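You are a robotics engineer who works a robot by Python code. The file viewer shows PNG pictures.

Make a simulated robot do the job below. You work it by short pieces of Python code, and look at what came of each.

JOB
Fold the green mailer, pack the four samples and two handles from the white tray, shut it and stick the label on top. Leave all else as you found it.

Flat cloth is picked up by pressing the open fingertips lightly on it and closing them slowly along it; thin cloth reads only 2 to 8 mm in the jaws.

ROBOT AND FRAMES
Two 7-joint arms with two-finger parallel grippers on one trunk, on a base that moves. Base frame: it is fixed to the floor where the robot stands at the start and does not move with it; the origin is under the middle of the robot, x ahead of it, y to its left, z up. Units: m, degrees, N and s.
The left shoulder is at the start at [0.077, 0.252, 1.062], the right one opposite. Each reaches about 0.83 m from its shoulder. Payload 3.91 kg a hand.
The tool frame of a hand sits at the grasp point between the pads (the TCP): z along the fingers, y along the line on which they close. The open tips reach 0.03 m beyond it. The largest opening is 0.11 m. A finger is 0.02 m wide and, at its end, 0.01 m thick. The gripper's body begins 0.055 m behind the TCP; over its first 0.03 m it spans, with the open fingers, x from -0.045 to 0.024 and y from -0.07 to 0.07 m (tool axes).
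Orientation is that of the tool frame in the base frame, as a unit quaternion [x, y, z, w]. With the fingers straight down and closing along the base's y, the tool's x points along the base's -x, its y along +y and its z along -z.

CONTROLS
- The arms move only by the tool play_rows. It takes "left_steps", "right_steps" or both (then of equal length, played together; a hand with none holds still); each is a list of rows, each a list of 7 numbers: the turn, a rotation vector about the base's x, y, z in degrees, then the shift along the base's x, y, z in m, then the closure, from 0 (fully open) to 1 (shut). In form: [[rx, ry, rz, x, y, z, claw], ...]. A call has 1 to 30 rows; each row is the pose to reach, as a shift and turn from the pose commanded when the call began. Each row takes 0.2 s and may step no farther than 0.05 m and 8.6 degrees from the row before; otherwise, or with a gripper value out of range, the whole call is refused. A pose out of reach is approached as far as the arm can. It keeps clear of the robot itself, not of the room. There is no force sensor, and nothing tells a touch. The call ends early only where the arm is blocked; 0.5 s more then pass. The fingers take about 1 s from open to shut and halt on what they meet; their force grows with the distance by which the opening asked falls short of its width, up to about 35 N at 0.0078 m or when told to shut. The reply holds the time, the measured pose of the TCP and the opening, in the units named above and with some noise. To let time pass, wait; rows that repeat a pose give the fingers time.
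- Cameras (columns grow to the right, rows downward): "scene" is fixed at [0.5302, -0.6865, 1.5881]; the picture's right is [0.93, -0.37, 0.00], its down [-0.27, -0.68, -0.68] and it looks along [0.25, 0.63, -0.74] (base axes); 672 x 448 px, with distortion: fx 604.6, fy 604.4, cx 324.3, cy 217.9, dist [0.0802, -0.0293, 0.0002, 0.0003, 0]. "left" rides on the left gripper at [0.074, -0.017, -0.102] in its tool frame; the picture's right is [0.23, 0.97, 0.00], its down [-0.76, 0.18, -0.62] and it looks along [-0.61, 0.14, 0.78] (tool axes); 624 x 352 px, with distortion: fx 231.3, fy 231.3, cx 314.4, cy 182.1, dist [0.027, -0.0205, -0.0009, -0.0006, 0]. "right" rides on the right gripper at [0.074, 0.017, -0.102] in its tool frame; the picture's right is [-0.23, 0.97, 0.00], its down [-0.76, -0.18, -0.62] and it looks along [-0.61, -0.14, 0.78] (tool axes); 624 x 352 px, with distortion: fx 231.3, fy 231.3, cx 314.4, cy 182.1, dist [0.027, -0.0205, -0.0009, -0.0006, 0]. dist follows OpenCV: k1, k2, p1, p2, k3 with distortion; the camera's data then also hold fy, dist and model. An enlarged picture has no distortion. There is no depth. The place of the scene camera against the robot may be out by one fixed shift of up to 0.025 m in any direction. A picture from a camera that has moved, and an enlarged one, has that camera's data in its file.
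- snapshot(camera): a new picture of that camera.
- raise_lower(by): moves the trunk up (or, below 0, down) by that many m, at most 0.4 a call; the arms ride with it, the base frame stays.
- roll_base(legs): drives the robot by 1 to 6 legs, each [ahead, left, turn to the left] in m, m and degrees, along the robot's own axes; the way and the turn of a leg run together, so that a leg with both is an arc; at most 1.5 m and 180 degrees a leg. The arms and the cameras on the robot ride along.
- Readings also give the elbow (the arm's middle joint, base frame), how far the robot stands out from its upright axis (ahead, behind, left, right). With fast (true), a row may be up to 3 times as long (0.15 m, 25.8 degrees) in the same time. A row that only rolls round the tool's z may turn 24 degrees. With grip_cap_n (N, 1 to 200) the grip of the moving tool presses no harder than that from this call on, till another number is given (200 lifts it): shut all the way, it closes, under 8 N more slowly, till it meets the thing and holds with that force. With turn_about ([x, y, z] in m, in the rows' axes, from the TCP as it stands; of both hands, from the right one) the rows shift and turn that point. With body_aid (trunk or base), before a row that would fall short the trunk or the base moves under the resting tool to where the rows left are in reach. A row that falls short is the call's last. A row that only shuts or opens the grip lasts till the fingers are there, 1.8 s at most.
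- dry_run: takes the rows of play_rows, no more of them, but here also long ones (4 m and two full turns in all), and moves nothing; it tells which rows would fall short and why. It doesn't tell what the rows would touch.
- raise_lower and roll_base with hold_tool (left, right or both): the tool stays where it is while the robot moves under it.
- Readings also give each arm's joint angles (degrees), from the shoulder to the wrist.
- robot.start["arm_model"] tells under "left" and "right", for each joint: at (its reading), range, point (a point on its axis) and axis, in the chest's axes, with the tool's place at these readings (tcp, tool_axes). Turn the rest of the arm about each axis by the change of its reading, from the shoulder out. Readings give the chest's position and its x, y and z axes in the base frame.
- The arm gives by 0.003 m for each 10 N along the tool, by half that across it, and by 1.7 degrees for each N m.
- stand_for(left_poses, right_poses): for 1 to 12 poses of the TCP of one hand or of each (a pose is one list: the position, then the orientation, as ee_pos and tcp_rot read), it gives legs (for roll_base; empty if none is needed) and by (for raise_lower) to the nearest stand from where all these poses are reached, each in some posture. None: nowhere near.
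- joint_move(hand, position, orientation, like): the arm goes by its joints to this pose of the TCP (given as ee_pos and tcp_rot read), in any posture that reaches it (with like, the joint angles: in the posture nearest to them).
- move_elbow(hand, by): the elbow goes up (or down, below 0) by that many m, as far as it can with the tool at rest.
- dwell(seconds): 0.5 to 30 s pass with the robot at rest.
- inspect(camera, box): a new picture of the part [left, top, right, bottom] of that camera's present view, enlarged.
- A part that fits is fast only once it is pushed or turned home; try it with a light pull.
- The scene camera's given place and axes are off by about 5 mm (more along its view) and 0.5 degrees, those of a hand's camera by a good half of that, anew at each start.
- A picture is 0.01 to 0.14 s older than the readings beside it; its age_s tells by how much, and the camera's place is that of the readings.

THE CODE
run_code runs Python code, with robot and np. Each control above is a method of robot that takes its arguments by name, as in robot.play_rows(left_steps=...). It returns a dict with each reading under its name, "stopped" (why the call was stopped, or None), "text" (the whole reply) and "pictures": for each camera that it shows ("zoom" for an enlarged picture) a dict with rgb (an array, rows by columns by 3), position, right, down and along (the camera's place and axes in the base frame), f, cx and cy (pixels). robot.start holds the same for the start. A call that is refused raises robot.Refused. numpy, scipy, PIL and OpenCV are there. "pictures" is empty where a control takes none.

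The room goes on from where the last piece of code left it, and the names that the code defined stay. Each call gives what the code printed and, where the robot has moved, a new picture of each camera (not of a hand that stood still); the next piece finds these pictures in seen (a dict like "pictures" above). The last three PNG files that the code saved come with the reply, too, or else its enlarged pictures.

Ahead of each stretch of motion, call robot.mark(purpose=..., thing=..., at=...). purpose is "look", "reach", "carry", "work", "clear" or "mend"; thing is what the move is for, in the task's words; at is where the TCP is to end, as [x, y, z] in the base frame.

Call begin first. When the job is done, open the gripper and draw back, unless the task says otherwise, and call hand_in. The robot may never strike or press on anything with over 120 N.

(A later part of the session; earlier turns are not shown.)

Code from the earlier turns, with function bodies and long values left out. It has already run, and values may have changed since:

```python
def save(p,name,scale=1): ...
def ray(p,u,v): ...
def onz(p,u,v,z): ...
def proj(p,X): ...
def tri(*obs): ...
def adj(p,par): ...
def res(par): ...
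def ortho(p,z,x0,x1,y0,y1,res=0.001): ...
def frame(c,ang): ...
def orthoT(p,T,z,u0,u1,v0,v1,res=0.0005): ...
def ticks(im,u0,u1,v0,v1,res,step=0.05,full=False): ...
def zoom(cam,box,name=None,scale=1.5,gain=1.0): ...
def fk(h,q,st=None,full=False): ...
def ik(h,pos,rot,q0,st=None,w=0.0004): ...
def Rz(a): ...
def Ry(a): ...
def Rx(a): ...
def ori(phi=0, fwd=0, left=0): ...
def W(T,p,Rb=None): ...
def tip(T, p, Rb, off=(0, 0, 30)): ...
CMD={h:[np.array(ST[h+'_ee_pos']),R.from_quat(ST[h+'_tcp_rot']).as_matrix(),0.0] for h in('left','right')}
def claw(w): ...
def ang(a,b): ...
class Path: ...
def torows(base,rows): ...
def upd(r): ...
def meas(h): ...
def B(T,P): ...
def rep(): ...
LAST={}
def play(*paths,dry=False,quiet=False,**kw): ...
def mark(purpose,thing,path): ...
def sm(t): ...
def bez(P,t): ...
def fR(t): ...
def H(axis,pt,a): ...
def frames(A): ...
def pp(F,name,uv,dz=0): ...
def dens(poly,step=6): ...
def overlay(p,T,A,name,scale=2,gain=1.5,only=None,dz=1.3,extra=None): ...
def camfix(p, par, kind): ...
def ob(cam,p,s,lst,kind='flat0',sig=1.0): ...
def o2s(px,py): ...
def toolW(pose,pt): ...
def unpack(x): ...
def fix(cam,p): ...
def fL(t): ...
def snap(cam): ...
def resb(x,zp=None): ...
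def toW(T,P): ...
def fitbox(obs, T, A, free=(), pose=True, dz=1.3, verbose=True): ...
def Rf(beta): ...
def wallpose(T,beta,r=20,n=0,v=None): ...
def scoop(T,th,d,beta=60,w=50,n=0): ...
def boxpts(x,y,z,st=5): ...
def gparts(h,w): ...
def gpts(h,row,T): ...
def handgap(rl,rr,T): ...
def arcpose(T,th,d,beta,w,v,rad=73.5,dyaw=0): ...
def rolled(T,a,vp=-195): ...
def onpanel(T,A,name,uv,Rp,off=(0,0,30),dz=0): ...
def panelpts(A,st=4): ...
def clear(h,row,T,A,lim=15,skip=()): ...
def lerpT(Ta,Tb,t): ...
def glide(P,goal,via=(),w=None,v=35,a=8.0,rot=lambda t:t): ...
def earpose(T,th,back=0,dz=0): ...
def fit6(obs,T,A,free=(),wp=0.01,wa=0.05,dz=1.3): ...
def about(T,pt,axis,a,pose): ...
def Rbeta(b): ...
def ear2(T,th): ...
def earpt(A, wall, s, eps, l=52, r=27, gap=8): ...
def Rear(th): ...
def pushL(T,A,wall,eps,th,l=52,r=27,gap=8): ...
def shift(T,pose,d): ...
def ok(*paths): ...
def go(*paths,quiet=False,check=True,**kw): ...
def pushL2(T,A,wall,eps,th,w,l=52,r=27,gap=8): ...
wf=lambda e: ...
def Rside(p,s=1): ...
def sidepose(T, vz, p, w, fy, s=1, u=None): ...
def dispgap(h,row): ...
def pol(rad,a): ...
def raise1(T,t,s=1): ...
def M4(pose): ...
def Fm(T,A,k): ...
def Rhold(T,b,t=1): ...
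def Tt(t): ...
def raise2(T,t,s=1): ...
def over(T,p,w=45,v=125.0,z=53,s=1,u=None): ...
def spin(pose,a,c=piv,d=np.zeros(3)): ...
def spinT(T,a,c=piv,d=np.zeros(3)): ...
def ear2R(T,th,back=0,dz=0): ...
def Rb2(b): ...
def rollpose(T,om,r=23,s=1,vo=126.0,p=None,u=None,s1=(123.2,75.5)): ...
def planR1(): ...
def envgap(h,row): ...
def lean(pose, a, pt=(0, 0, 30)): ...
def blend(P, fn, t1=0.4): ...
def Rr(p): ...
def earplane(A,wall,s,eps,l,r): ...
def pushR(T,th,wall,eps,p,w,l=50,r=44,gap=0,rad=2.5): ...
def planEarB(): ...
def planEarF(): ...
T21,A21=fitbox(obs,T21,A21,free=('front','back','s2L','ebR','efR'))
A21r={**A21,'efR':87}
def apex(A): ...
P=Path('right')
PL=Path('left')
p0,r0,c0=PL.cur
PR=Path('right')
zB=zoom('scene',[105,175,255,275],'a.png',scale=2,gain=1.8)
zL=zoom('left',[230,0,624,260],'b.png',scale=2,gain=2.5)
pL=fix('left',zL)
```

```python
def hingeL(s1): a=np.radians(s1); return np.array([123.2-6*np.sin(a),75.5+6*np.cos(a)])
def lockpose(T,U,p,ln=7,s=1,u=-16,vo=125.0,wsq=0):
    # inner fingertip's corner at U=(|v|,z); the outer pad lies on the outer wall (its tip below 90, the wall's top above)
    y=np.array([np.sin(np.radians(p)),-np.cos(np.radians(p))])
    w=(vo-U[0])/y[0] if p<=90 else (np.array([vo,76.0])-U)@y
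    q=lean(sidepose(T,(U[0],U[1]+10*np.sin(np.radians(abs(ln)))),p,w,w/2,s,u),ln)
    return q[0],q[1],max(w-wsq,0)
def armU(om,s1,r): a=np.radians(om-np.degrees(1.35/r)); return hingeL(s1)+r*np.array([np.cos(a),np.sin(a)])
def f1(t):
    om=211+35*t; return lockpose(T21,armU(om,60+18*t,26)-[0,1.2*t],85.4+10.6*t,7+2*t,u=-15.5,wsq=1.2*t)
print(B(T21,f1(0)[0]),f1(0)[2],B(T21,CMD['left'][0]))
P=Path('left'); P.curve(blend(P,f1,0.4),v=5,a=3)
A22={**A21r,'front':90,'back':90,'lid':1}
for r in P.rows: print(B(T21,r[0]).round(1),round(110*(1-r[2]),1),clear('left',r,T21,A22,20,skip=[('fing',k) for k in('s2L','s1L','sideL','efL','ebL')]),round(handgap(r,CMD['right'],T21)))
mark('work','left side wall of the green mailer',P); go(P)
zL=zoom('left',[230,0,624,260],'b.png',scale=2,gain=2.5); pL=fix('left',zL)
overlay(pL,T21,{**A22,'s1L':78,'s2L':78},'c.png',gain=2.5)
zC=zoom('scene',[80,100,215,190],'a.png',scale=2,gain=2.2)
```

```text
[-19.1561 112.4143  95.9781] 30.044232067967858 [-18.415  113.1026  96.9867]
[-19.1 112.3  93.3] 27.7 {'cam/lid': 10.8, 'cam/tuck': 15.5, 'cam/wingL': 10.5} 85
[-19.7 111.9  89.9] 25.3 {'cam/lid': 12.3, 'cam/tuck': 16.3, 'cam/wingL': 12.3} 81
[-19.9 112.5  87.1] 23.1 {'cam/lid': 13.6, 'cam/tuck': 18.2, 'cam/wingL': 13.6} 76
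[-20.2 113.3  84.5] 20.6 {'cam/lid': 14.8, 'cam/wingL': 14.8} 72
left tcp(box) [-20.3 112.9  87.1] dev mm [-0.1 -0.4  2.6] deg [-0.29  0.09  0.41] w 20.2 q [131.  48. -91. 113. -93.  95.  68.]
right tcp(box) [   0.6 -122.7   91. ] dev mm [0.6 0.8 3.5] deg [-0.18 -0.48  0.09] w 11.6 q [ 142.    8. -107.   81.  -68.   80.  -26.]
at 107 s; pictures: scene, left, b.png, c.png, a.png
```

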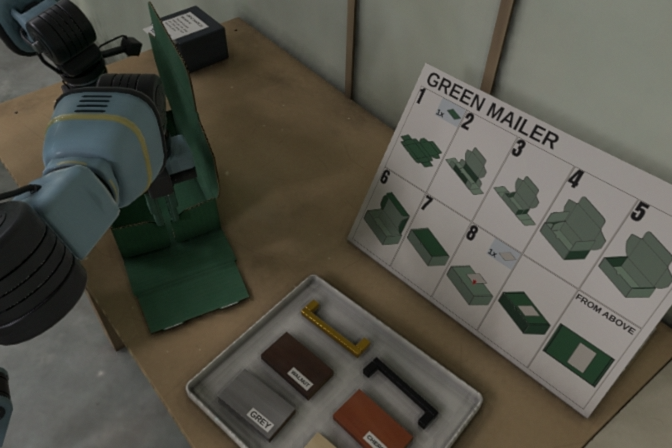

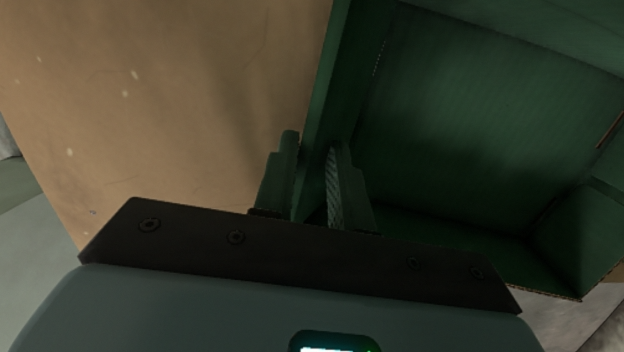

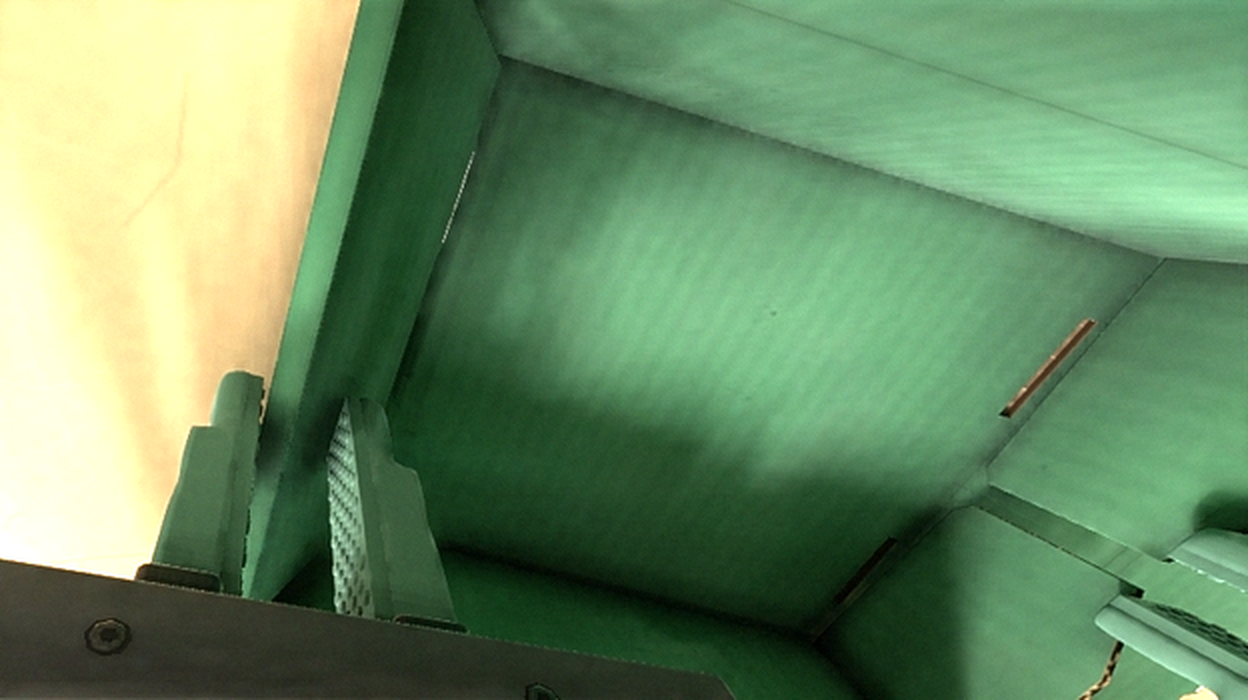

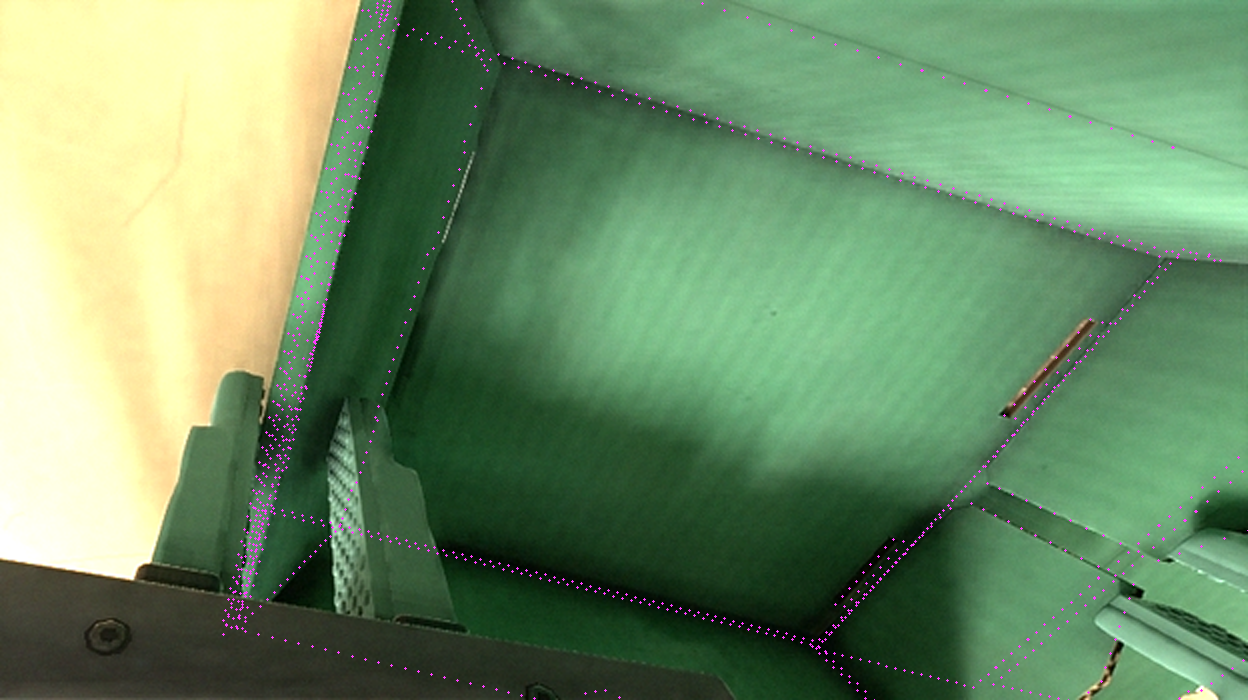

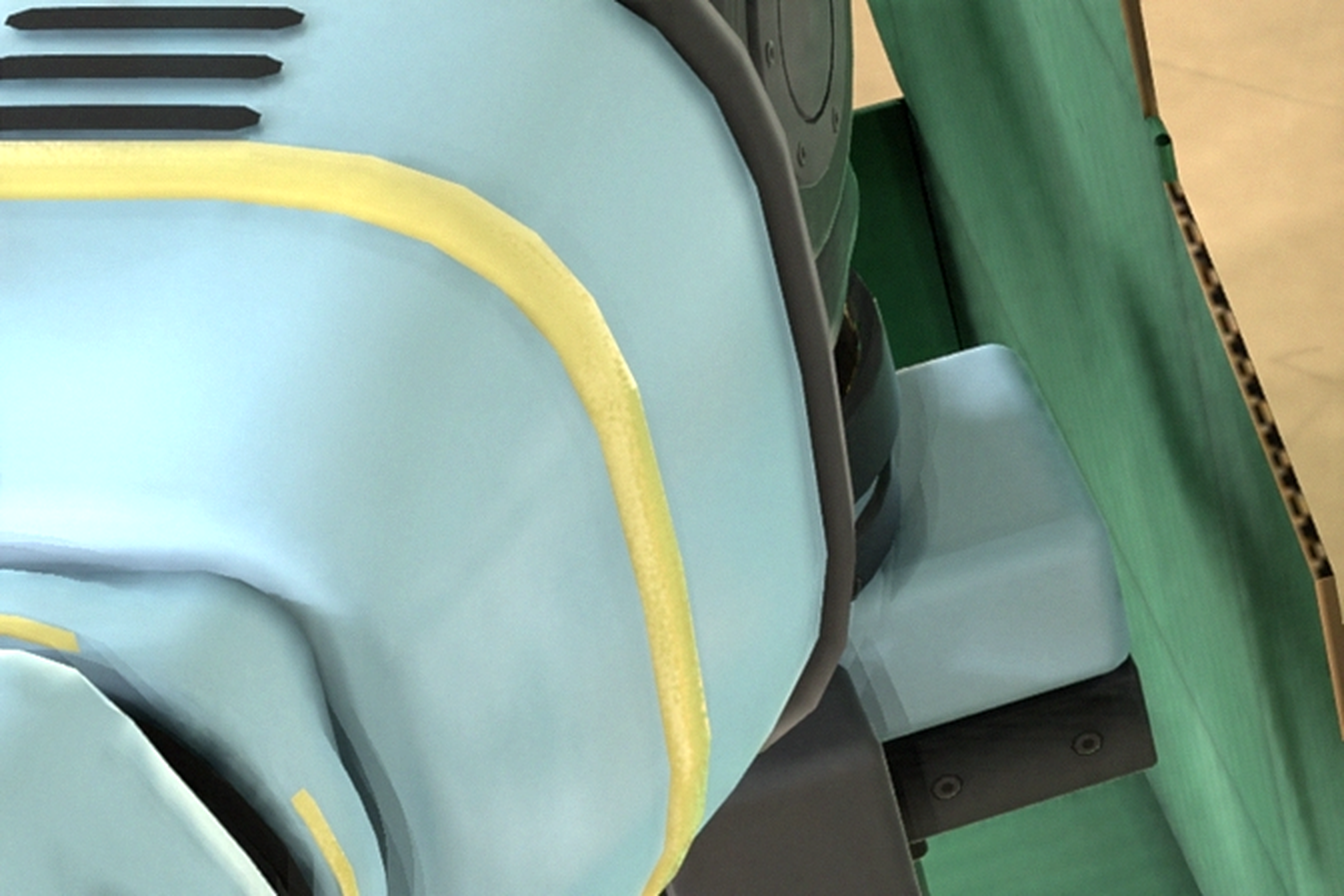

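```python
P=Path('left')
for t,wc in[(0.25,16),(0.5,11.5),(0.75,7),(1.0,2)]:
    q=lockpose(T21,np.array([105.5+10.7*t,53.0+2.0*min(1,t*1.5)]),96,9,u=-15.5); P.add(q[0],q[1],claw(wc)); print(B(T21,q[0]),q[2])
mark('work','left side wall of the green mailer',P); go(P)
print(LAST['r']['text'])
zL=zoom('left',[280,0,480,200],'b.png',scale=2,gain=3); pL=fix('left',zL)
overlay(pL,T21,{**A22,'s1L':90,'s2L':90},'c.png',gain=3,only=('base','s2L','sideL','s1L'))
```

```text
[-20.193  114.5548  85.7788] 19.058589197276493
[-20.193  115.868   86.3856] 16.319846779715625
[-20.193  117.1941  86.7438] 13.607236477971655
[-20.193  118.5462  86.6048] 10.946890407861527
left tcp(box) [-22.1 117.4  87.5] dev mm [-1.9 -1.2  0.9] deg [-1.07  0.02 -0.  ] w 8.7 q [131.  49. -91. 113. -93.  94.  67.]
right tcp(box) [   0.7 -122.9   91. ] dev mm [0.7 0.6 3.5] deg [-0.01 -0.49 -0.08] w 11.7 q [ 142.    8. -107.   81.  -68.   80.  -26.]
t: 108.1
left_ee_pos: [0.5026, 0.237, 0.928]
left_tcp_rot: [0.996, 0.024, 0.077, -0.045]
left_grip_width: 0.0087
left_joint angles: [130.7, 49.0, -90.6, 113.3, -92.9, 94.2, 66.7]
left_elbow: [0.3165, 0.4822, 1.0981]
right_ee_pos: [0.5385, -0.0017, 0.9315]
right_tcp_rot: [0.688, 0.726, 0.003, 0.003]
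right_grip_width: 0.0117
right_joint angles: [142.2, 8.4, -107.3, 80.7, -68.4, 79.8, -25.9]
right_elbow: [0.3951, -0.2713, 1.1628]
left joints allow a turn about the tool's z of: [240.0, -100.0]
trunk travel left (down, up): [-0.325, 0.189]
robot x, y, heading: [0.0003, -0.0007, 0.1]
stands out: [0.595, 0.312, 0.547, 0.344]
chest position: [0.0595, -0.0005, 1.0694]
chest axes: [[0.8445, 0.0001, -0.5356], [0.0001, 1.0, 0.0004], [0.5356, -0.0004, 0.8445]]
at 108 s; pictures: scene, left, b.png, c.png
```

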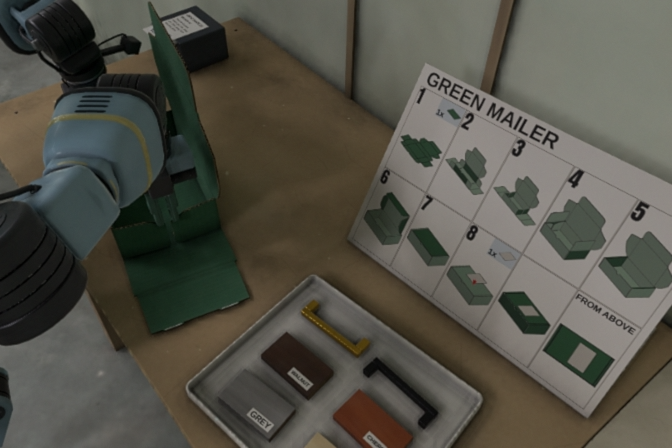

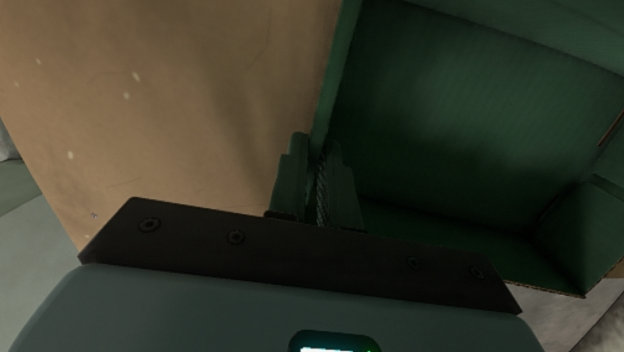

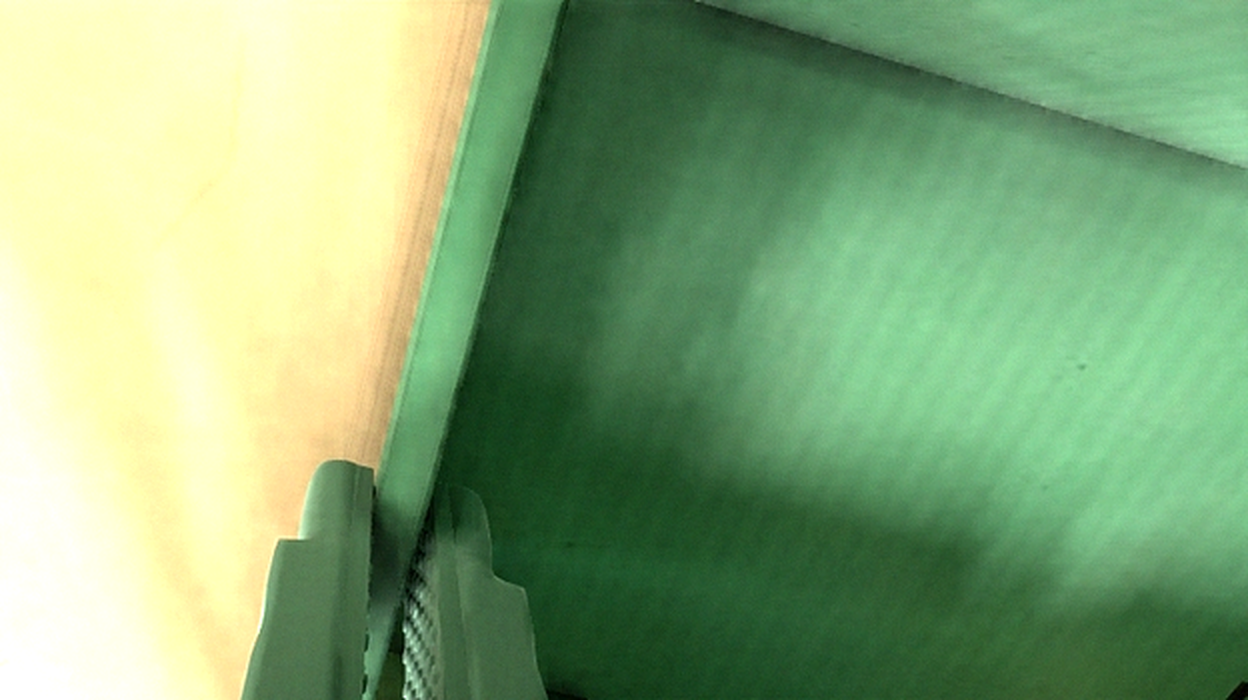

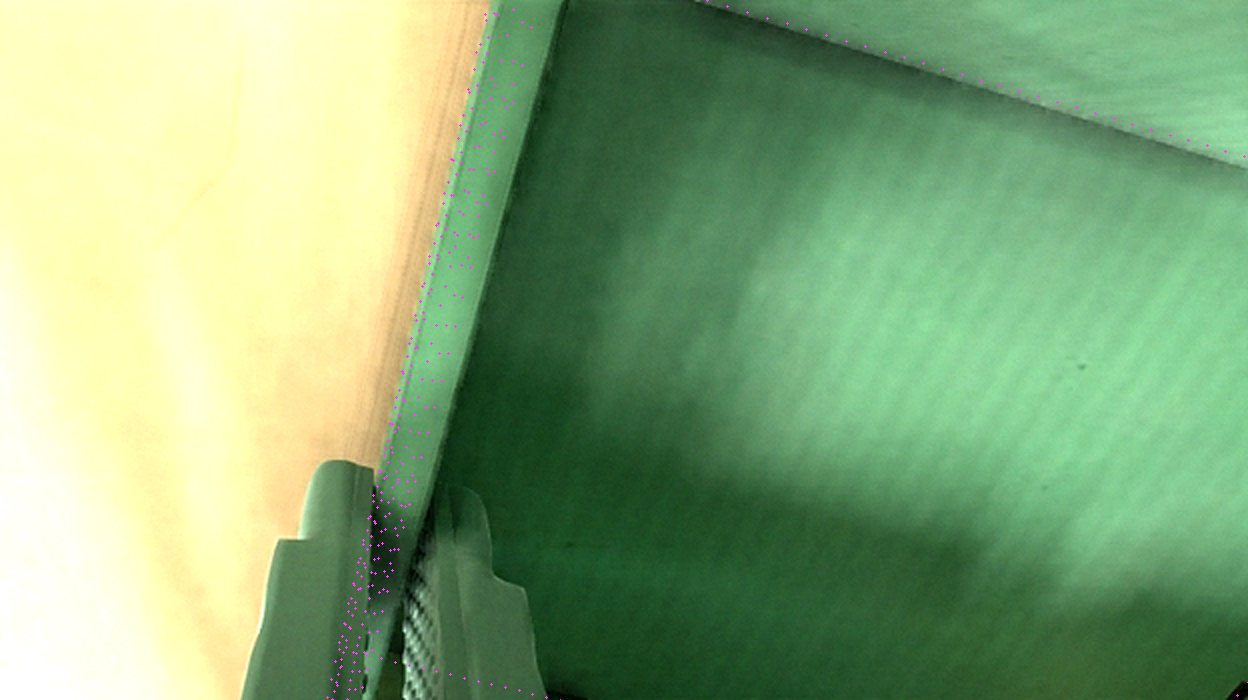

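```python
zC=zoom('scene',[135,95,215,148],'a.png',scale=2,gain=2.5); pC=fix('scene',zC)
overlay(pC,T21,{**A22,'s1L':90,'s2L':90},'b.png',gain=2.5,only=('base','s2L','sideL','s1L'),dz=-1.3)
zL=zoom('left',[290,120,400,240],'c.png',scale=2,gain=5)
```

```text
at 108 s; pictures: a.png, b.png, c.png
```

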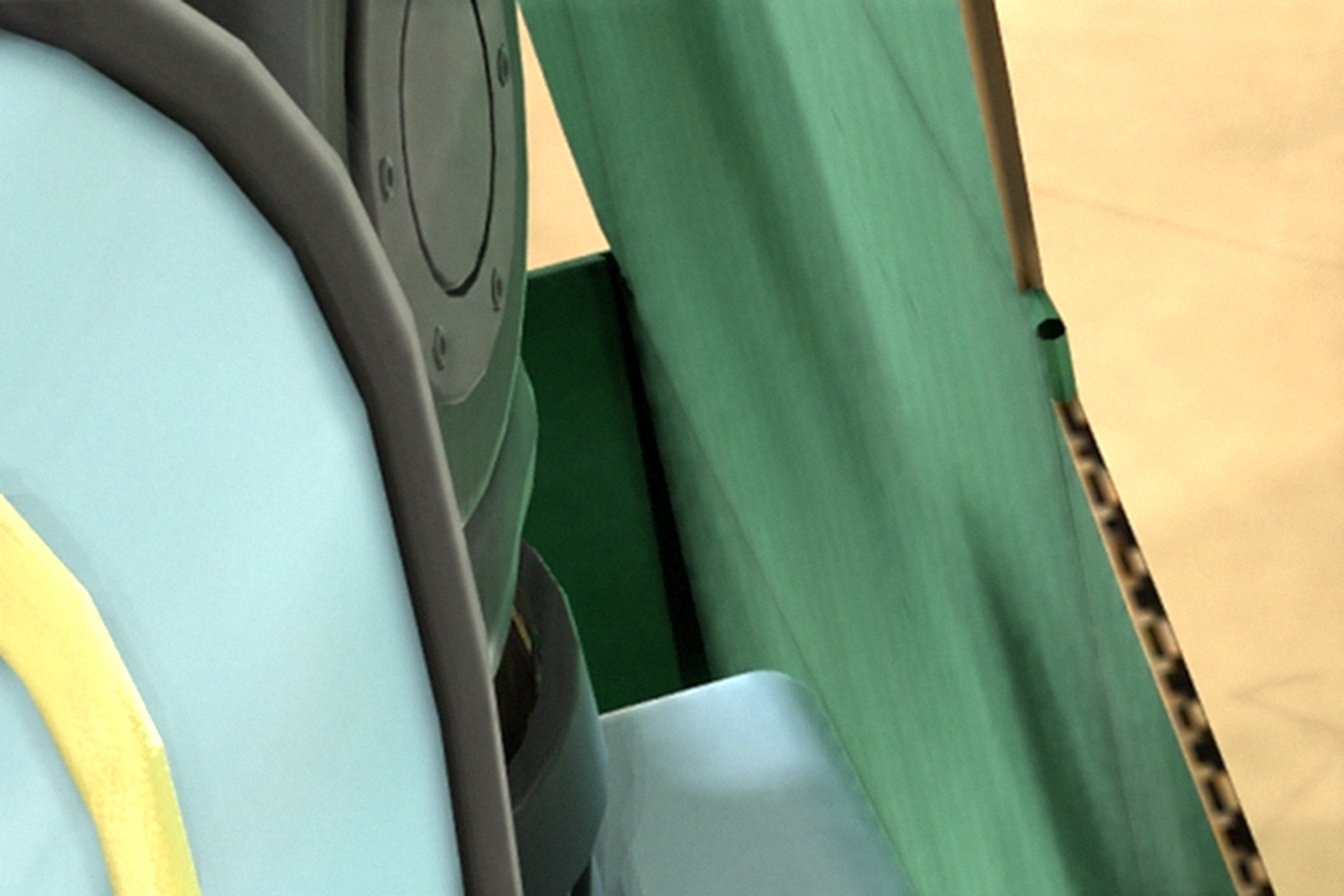

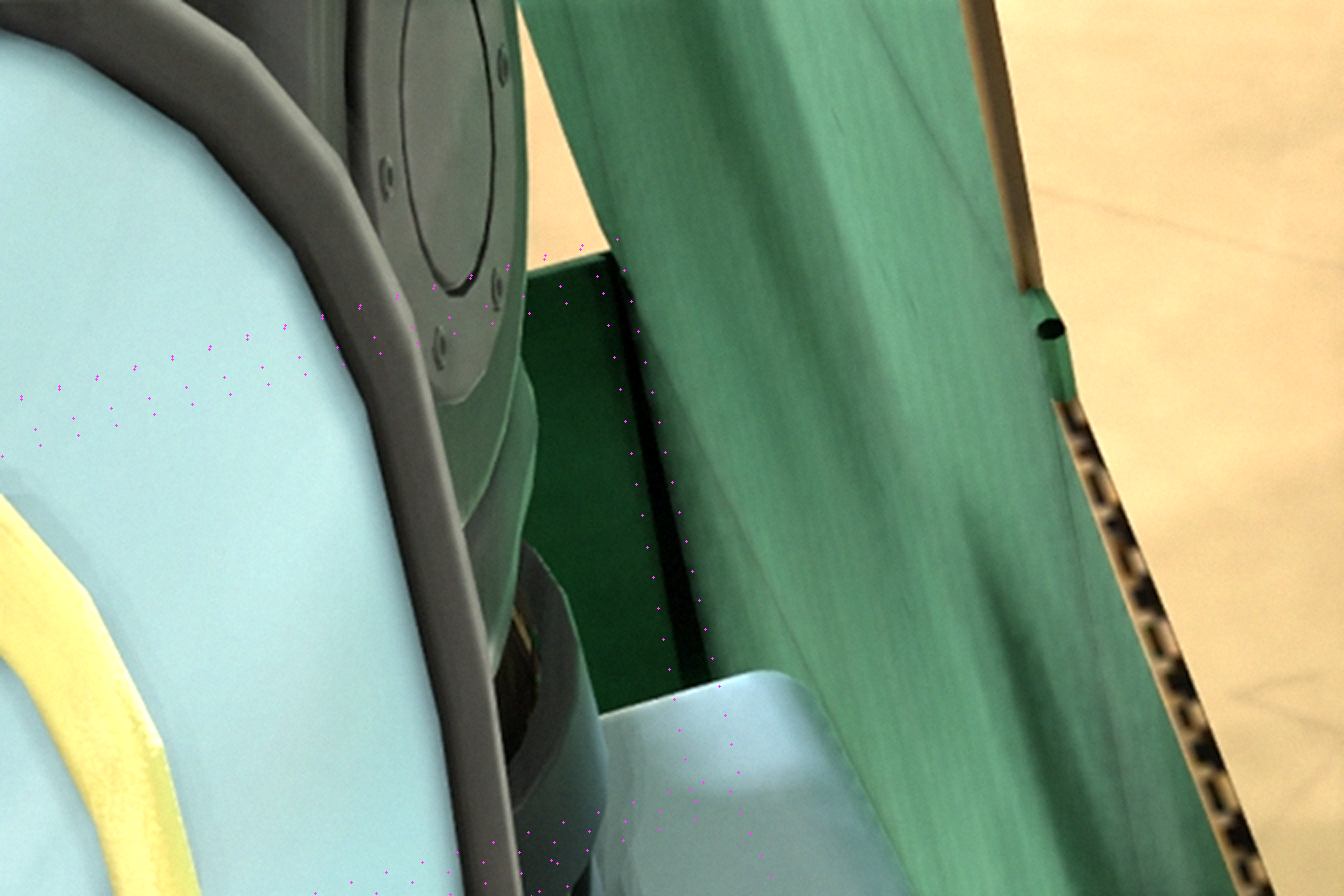

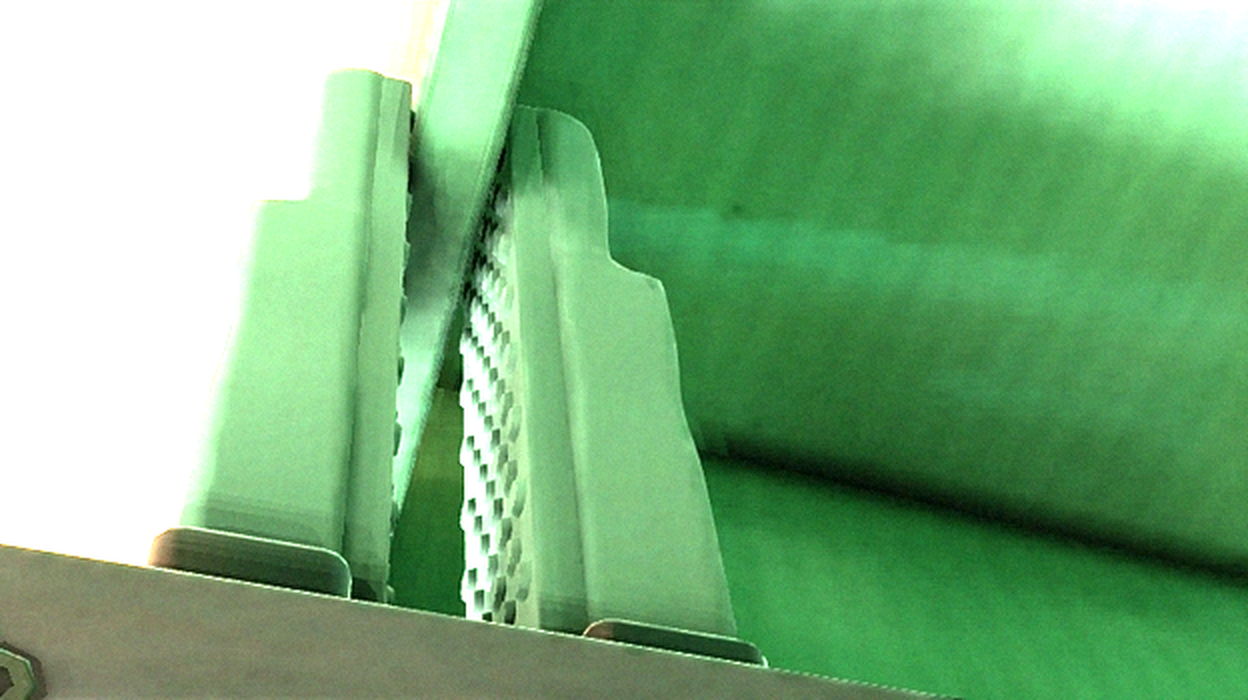

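```python
P=Path('left'); p0,r0,c0=P.cur
for k in (1,2,3): P.add(*shift(T21,(p0,r0),[0,0.3*k,-3.7*k]),c0)
mark('work','left side wall of the green mailer',P); go(P)
print(LAST['r']['text'][:200], [k for k in LAST['r'].keys()])
zC=zoom('scene',[135,95,215,148],'a.png',scale=2,gain=2.5); pC=fix('scene',zC)
zL=zoom('left',[280,0,480,200],'b.png',scale=2,gain=3); pL=fix('left',zL)
```

```text
left tcp(box) [-21.2 117.1  87.2] dev mm [-1.  -2.3 11.7] deg [-1.19 -0.09 -0.02] w 8.7 q [130.  49. -90. 113. -93.  94.  67.]
right tcp(box) [   0.5 -123.1   91. ] dev mm [0.5 0.4 3.5] deg [-0.02 -0.65 -0.08] w 11.7 q [ 142.    8. -107.   81.  -69.   80.  -26.]
t: 108.8
left_ee_pos: [0.5035, 0.2368, 0.9277]
left_tcp_rot: [0.996, 0.024, 0.078, -0.044]
left_grip_width: 0.0087
left_joint angles: [130.4, 49.1, -90.4, 113.3, -93.1, 94.1, 66.6]
left_elbow: [0.3143 ['stopped', 'text', 't', 'left_ee_pos', 'left_tcp_rot', 'left_grip_width', 'left_joint angles', 'left_elbow', 'right_ee_pos', 'right_tcp_rot', 'right_grip_width', 'right_joint angles', 'right_elbow', "left joints allow a turn about the tool's z of", 'trunk travel left (down, up)', 'robot x, y, heading', 'stands out', 'chest position', 'chest axes', 'pictures']
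at 109 s; pictures: scene, a.png, b.png
```

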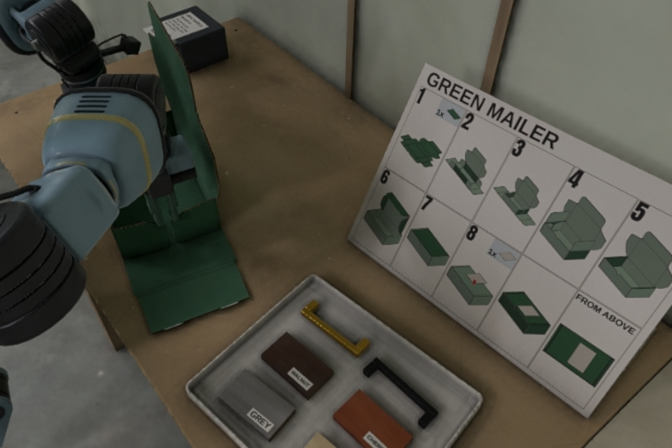

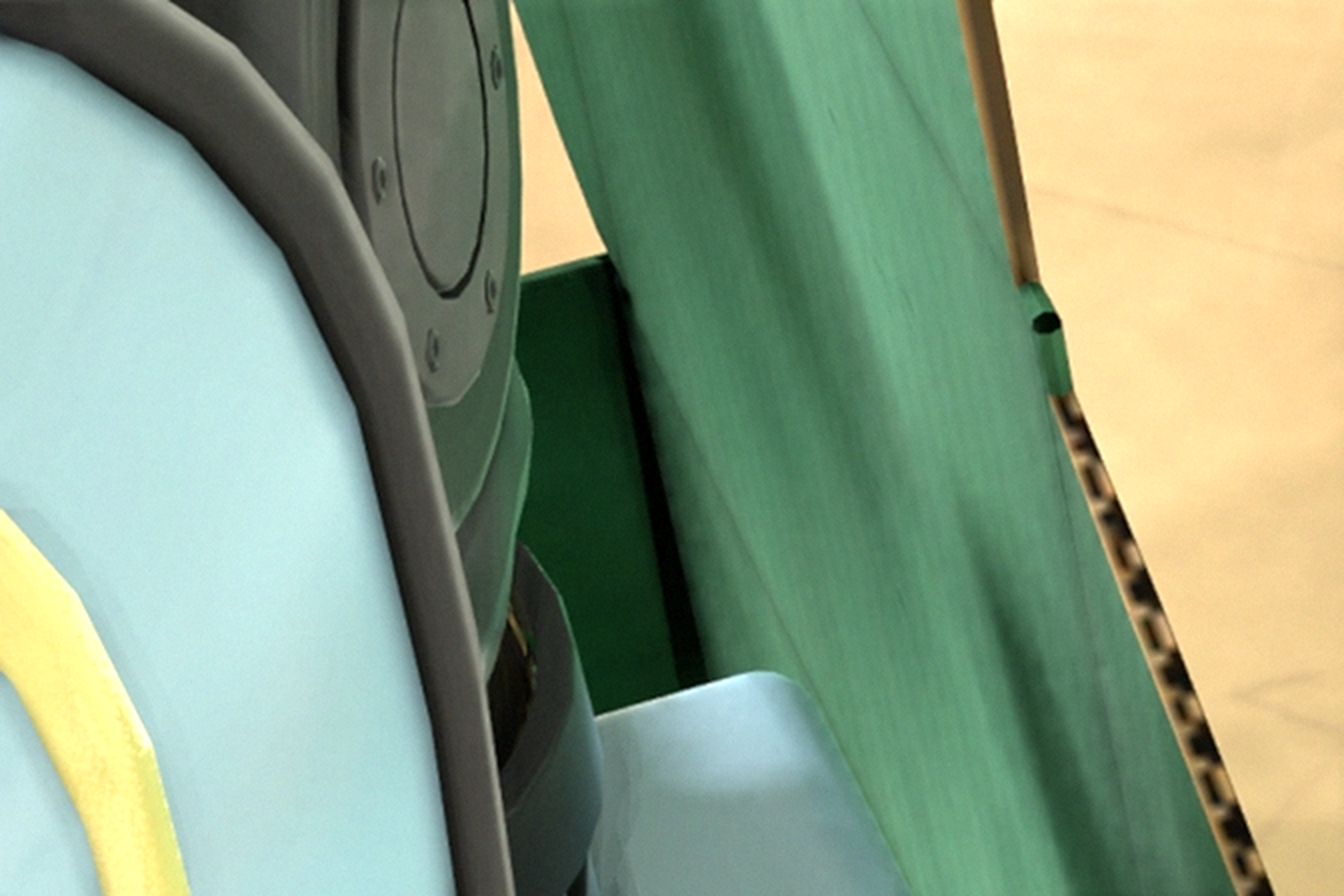

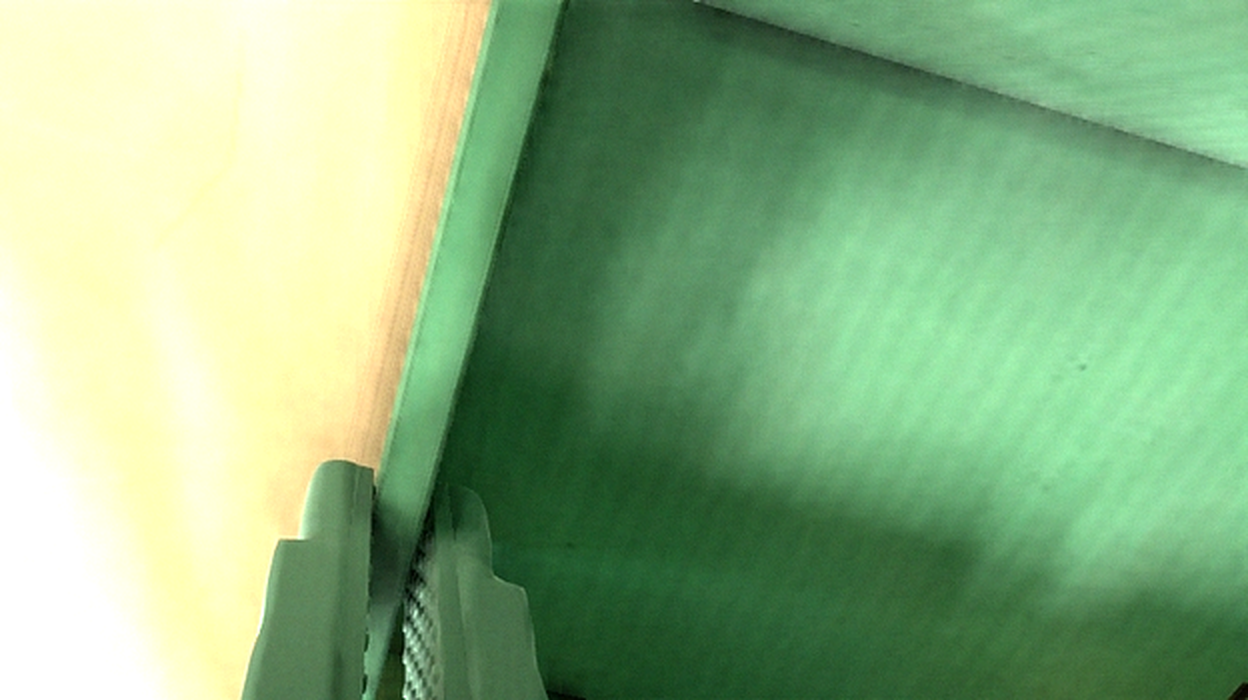

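```python
P=Path('left'); p0,r0,c0=P.cur
for k in (0,1,2): P.add(*shift(T21,(p0,r0),[0,0,-2.0*k]),c0)
mark('work','left side wall of the green mailer',P); go(P,grip_cap_n=16)
print(LAST['r']['text'][:60], LAST['r']['text'][-200:])
zC=zoom('scene',[135,95,215,148],'a.png',scale=2,gain=2.5); pC=fix('scene',zC)
zL=zoom('left',[280,0,480,200],'b.png',scale=2,gain=3); pL=fix('left',zL)
```

```text
left tcp(box) [-22.4 118.9  82.9] dev mm [-2.2 -0.6 11.4] deg [-0.54 -0.7   0.23] w 9.9 q [130.  49. -91. 114. -94.  94.  67.]
right tcp(box) [   0.3 -125.6   90.9] dev mm [ 0.3 -2.1  3.4] deg [-0.25 -0.4  -0.08] w 11.7 q [ 142.    8. -107.   80.  -68.   80.  -26.]
t: 109.8
left_ee_pos: [0.5022, 0.2385, 0.9234]
left_tcp_rot: heading: [0.0003, -0.0007, 0.1]
stands out: [0.595, 0.313, 0.547, 0.343]
chest position: [0.0587, -0.0013, 1.071]
chest axes: [[0.8451, 0.0004, -0.5347], [0.0, 1.0, 0.0008], [0.5347, -0.0007, 0.8451]]
at 110 s; pictures: scene, left, a.png, b.png
```

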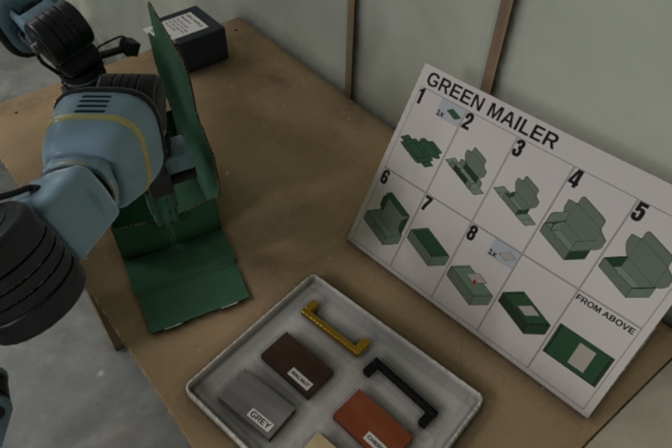

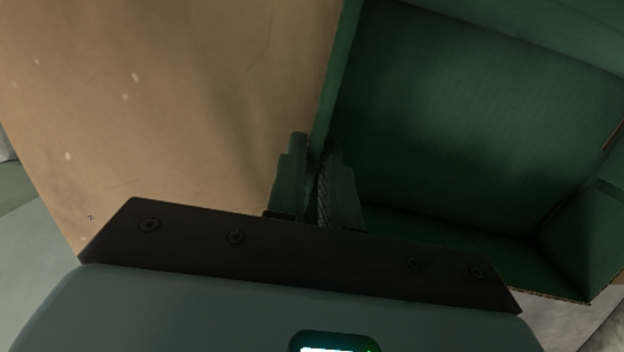

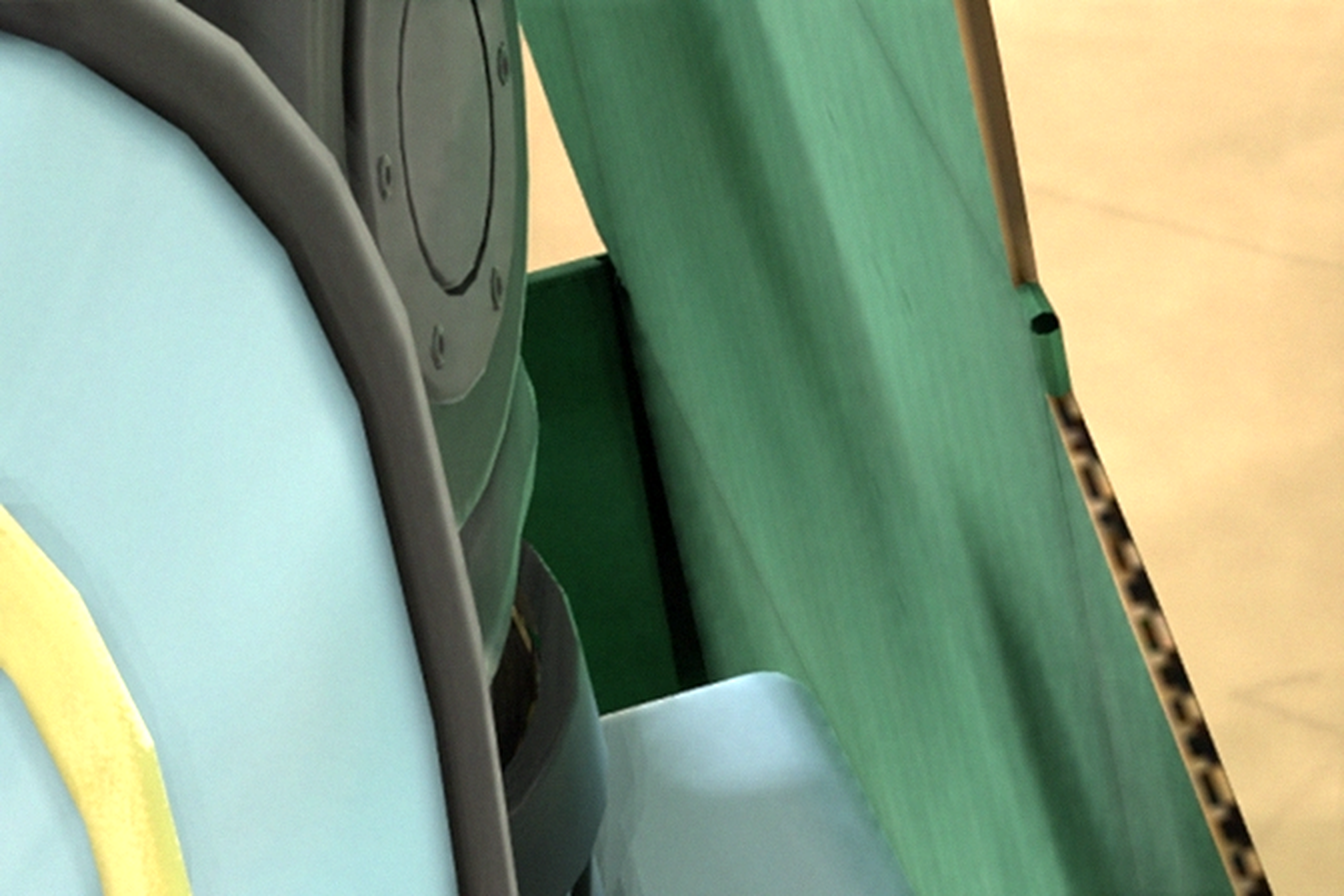

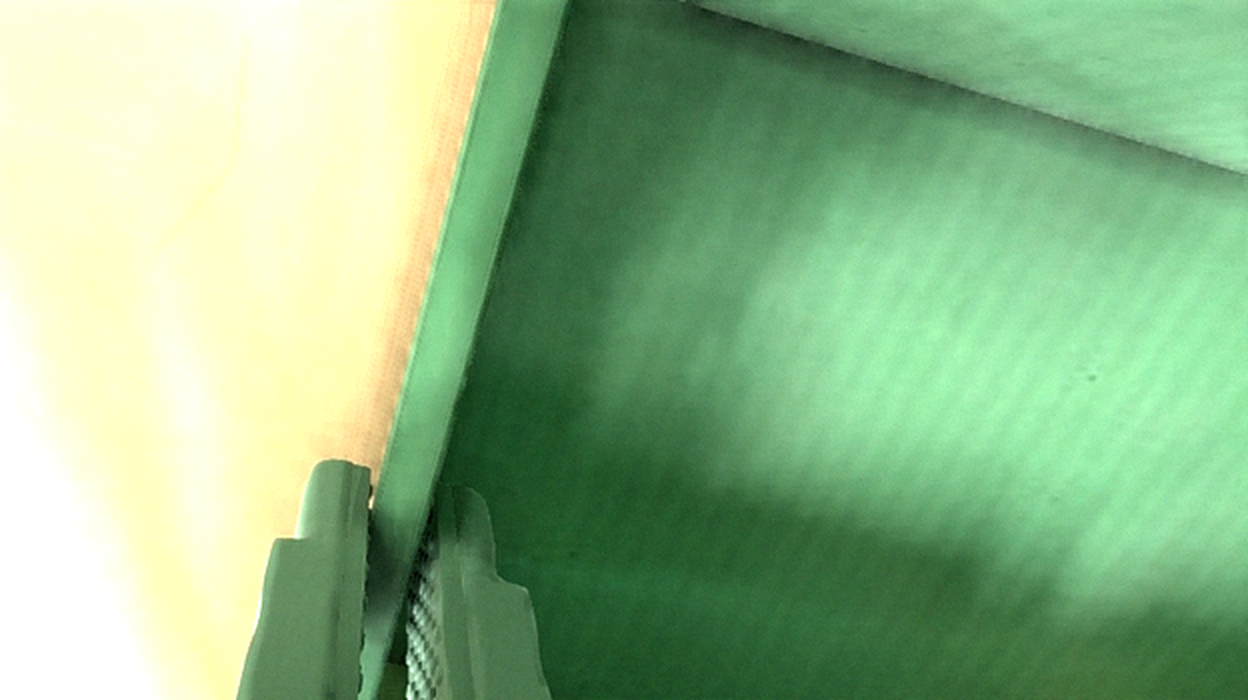

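```python
P=Path('left'); q=lockpose(T21,np.array([116.6,26.0]),95,9,u=-16.5,vo=124.7); print(B(T21,q[0]),q[2])
P.to(shift(T21,q[:2],[0,0,-10]),v=8)
mark('work','left side wall of the green mailer',P); go(P)
P=Path('left'); q=lockpose(T21,np.array([116.8,26.0]),92.5,9,u=-16.5,vo=124.7); P.to(shift(T21,q[:2],[0,0,-2]),w=0,n=3)
go(P,grip_cap_n=200)
print(LAST['r']['text'][:60], LAST['r']['text'][-100:])
zC=zoom('scene',[135,95,215,148],'a.png',scale=2,gain=2.5); pC=fix('scene',zC)
zL=zoom('left',[280,0,480,200],'b.png',scale=2,gain=3); pL=fix('left',zL)
```

```text
[-21.193  120.2074  57.6238] 12.426964191926059
left tcp(box) [-22.  119.3  60.2] dev mm [-0.9 -0.9 12.6] deg [-1.36 -0.4   0.11] w 11.1 q [129.  50. -93. 114. -96.  90.  67.]
right tcp(box) [   0.8 -124.3   91.5] dev mm [ 0.8 -0.8  4. ] deg [-0.25 -0.4  -0.08] w 12.2 q [ 142.    8. -107.   80.  -68.   80.  -26.]
left tcp(box) [-22.  119.7  60.2] dev mm [-0.8 -0.9  4.8] deg [-1.49 -0.55 -0.1 ] w 8.2 q [128.  52. -92. 115. -95.  88.  66.]
right tcp(box) [   0.9 -124.2   91.5] dev mm [ 0.9 -0.7  4. ] deg [-0.25 -0.24 -0.08] w 12.2 q [ 142.    8. -107.   80.  -68.   80.  -26.]
t: 111.6
left_ee_pos: [0.5025, 0.2393, 0.9007]
left_tcp_rot: 0003, 1.0692]
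chest axes: [[0.8441, 0.0, -0.5362], [0.0001, 1.0, 0.0002], [0.5362, -0.0002, 0.8441]]
at 112 s; pictures: scene, left, a.png, b.png
```

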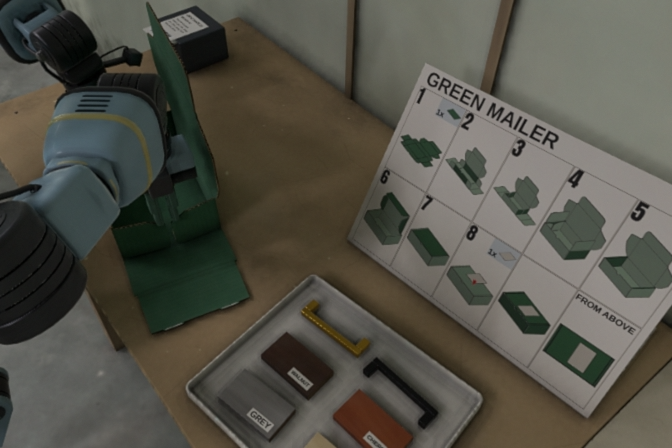

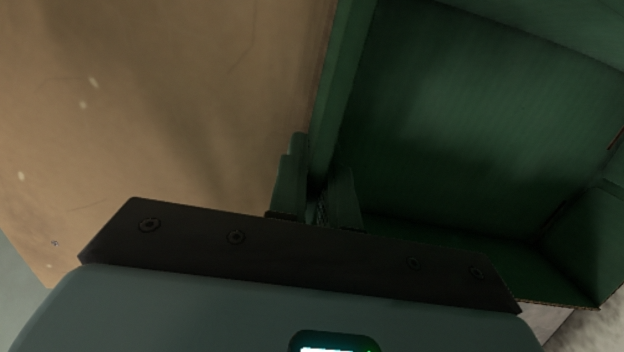

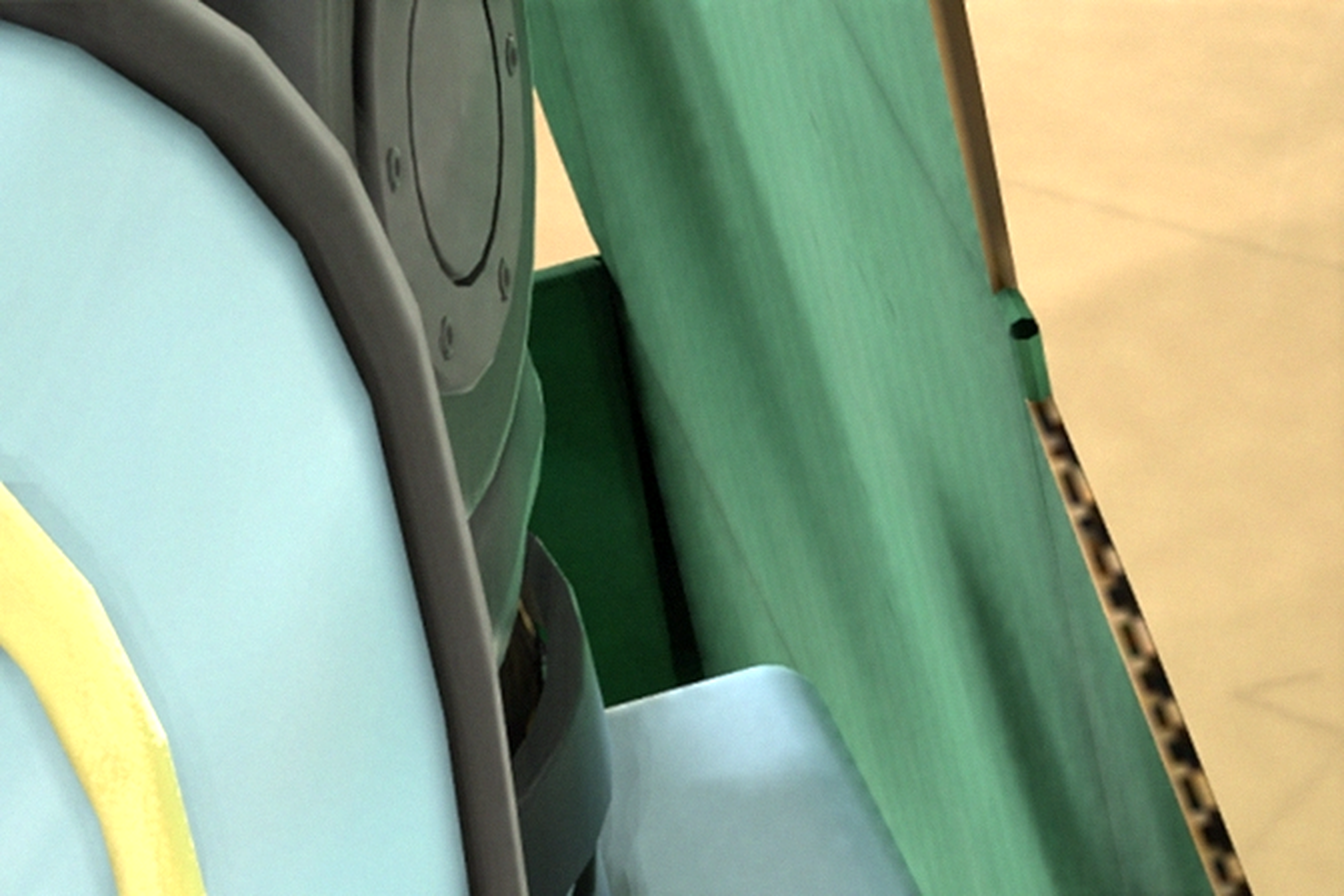

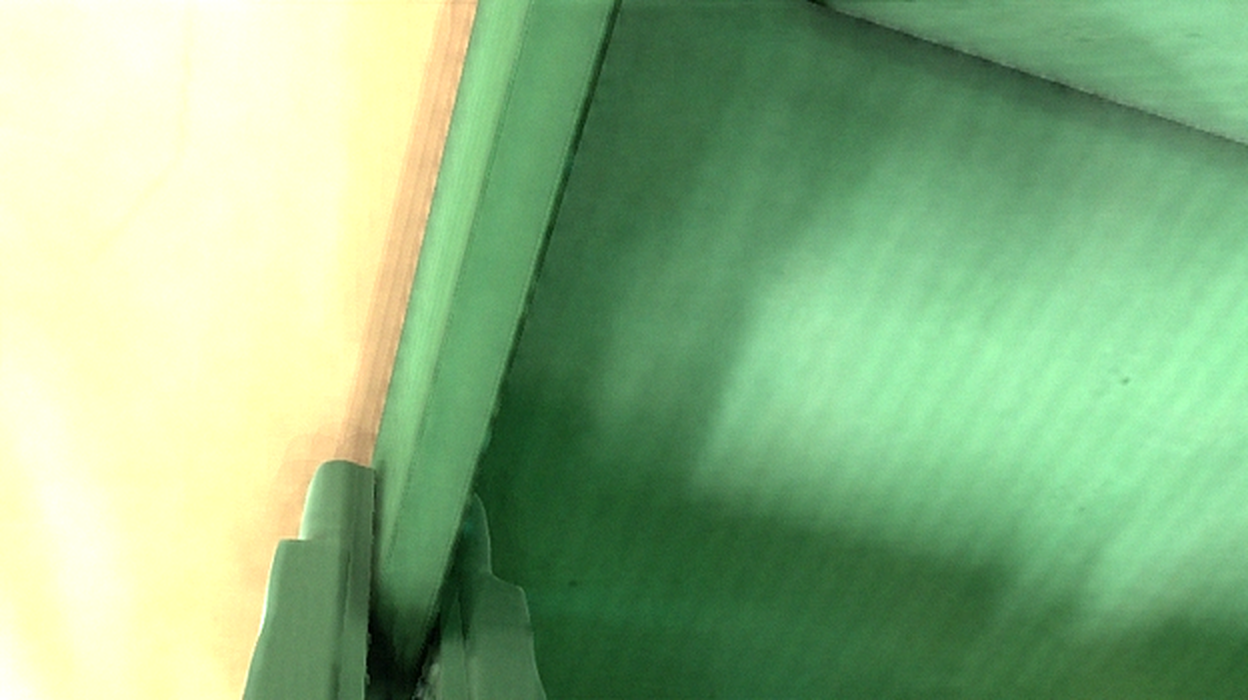

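```python
P=Path('left'); q=lockpose(T21,np.array([116.8,26.0]),92.5,9,u=-16.5,vo=124.7); P.to(shift(T21,q[:2],[0,0,-12]),n=3)
mark('work','left side wall of the green mailer',P); go(P,grip_cap_n=12)
print(LAST['r']['text'][:60], LAST['r']['text'][-100:])
zC=zoom('scene',[135,95,215,148],'a.png',scale=2,gain=2.5); pC=fix('scene',zC)
zL=zoom('left',[280,0,480,200],'b.png',scale=2,gain=3); pL=fix('left',zL)
```

```text
left tcp(box) [-21.2 120.2  53.9] dev mm [-0.  -0.3  8.5] deg [-1.27 -0.11  0.16] w 9.9 q [127.  51. -92. 114. -95.  88.  66.]
right tcp(box) [   0.6 -124.    91.7] dev mm [ 0.6 -0.5  4.2] deg [-0.17 -0.32 -0.08] w 12.5 q [ 142.    8. -107.   80.  -68.   80.  -26.]
t: 112.8
left_ee_pos: [0.5033, 0.2399, 0.8944]
left_tcp_rot: , 1.0694]
chest axes: [[0.8444, 0.0002, -0.5357], [-0.0001, 1.0, 0.0002], [0.5357, -0.0001, 0.8444]]
at 113 s; pictures: scene, left, a.png, b.png
```

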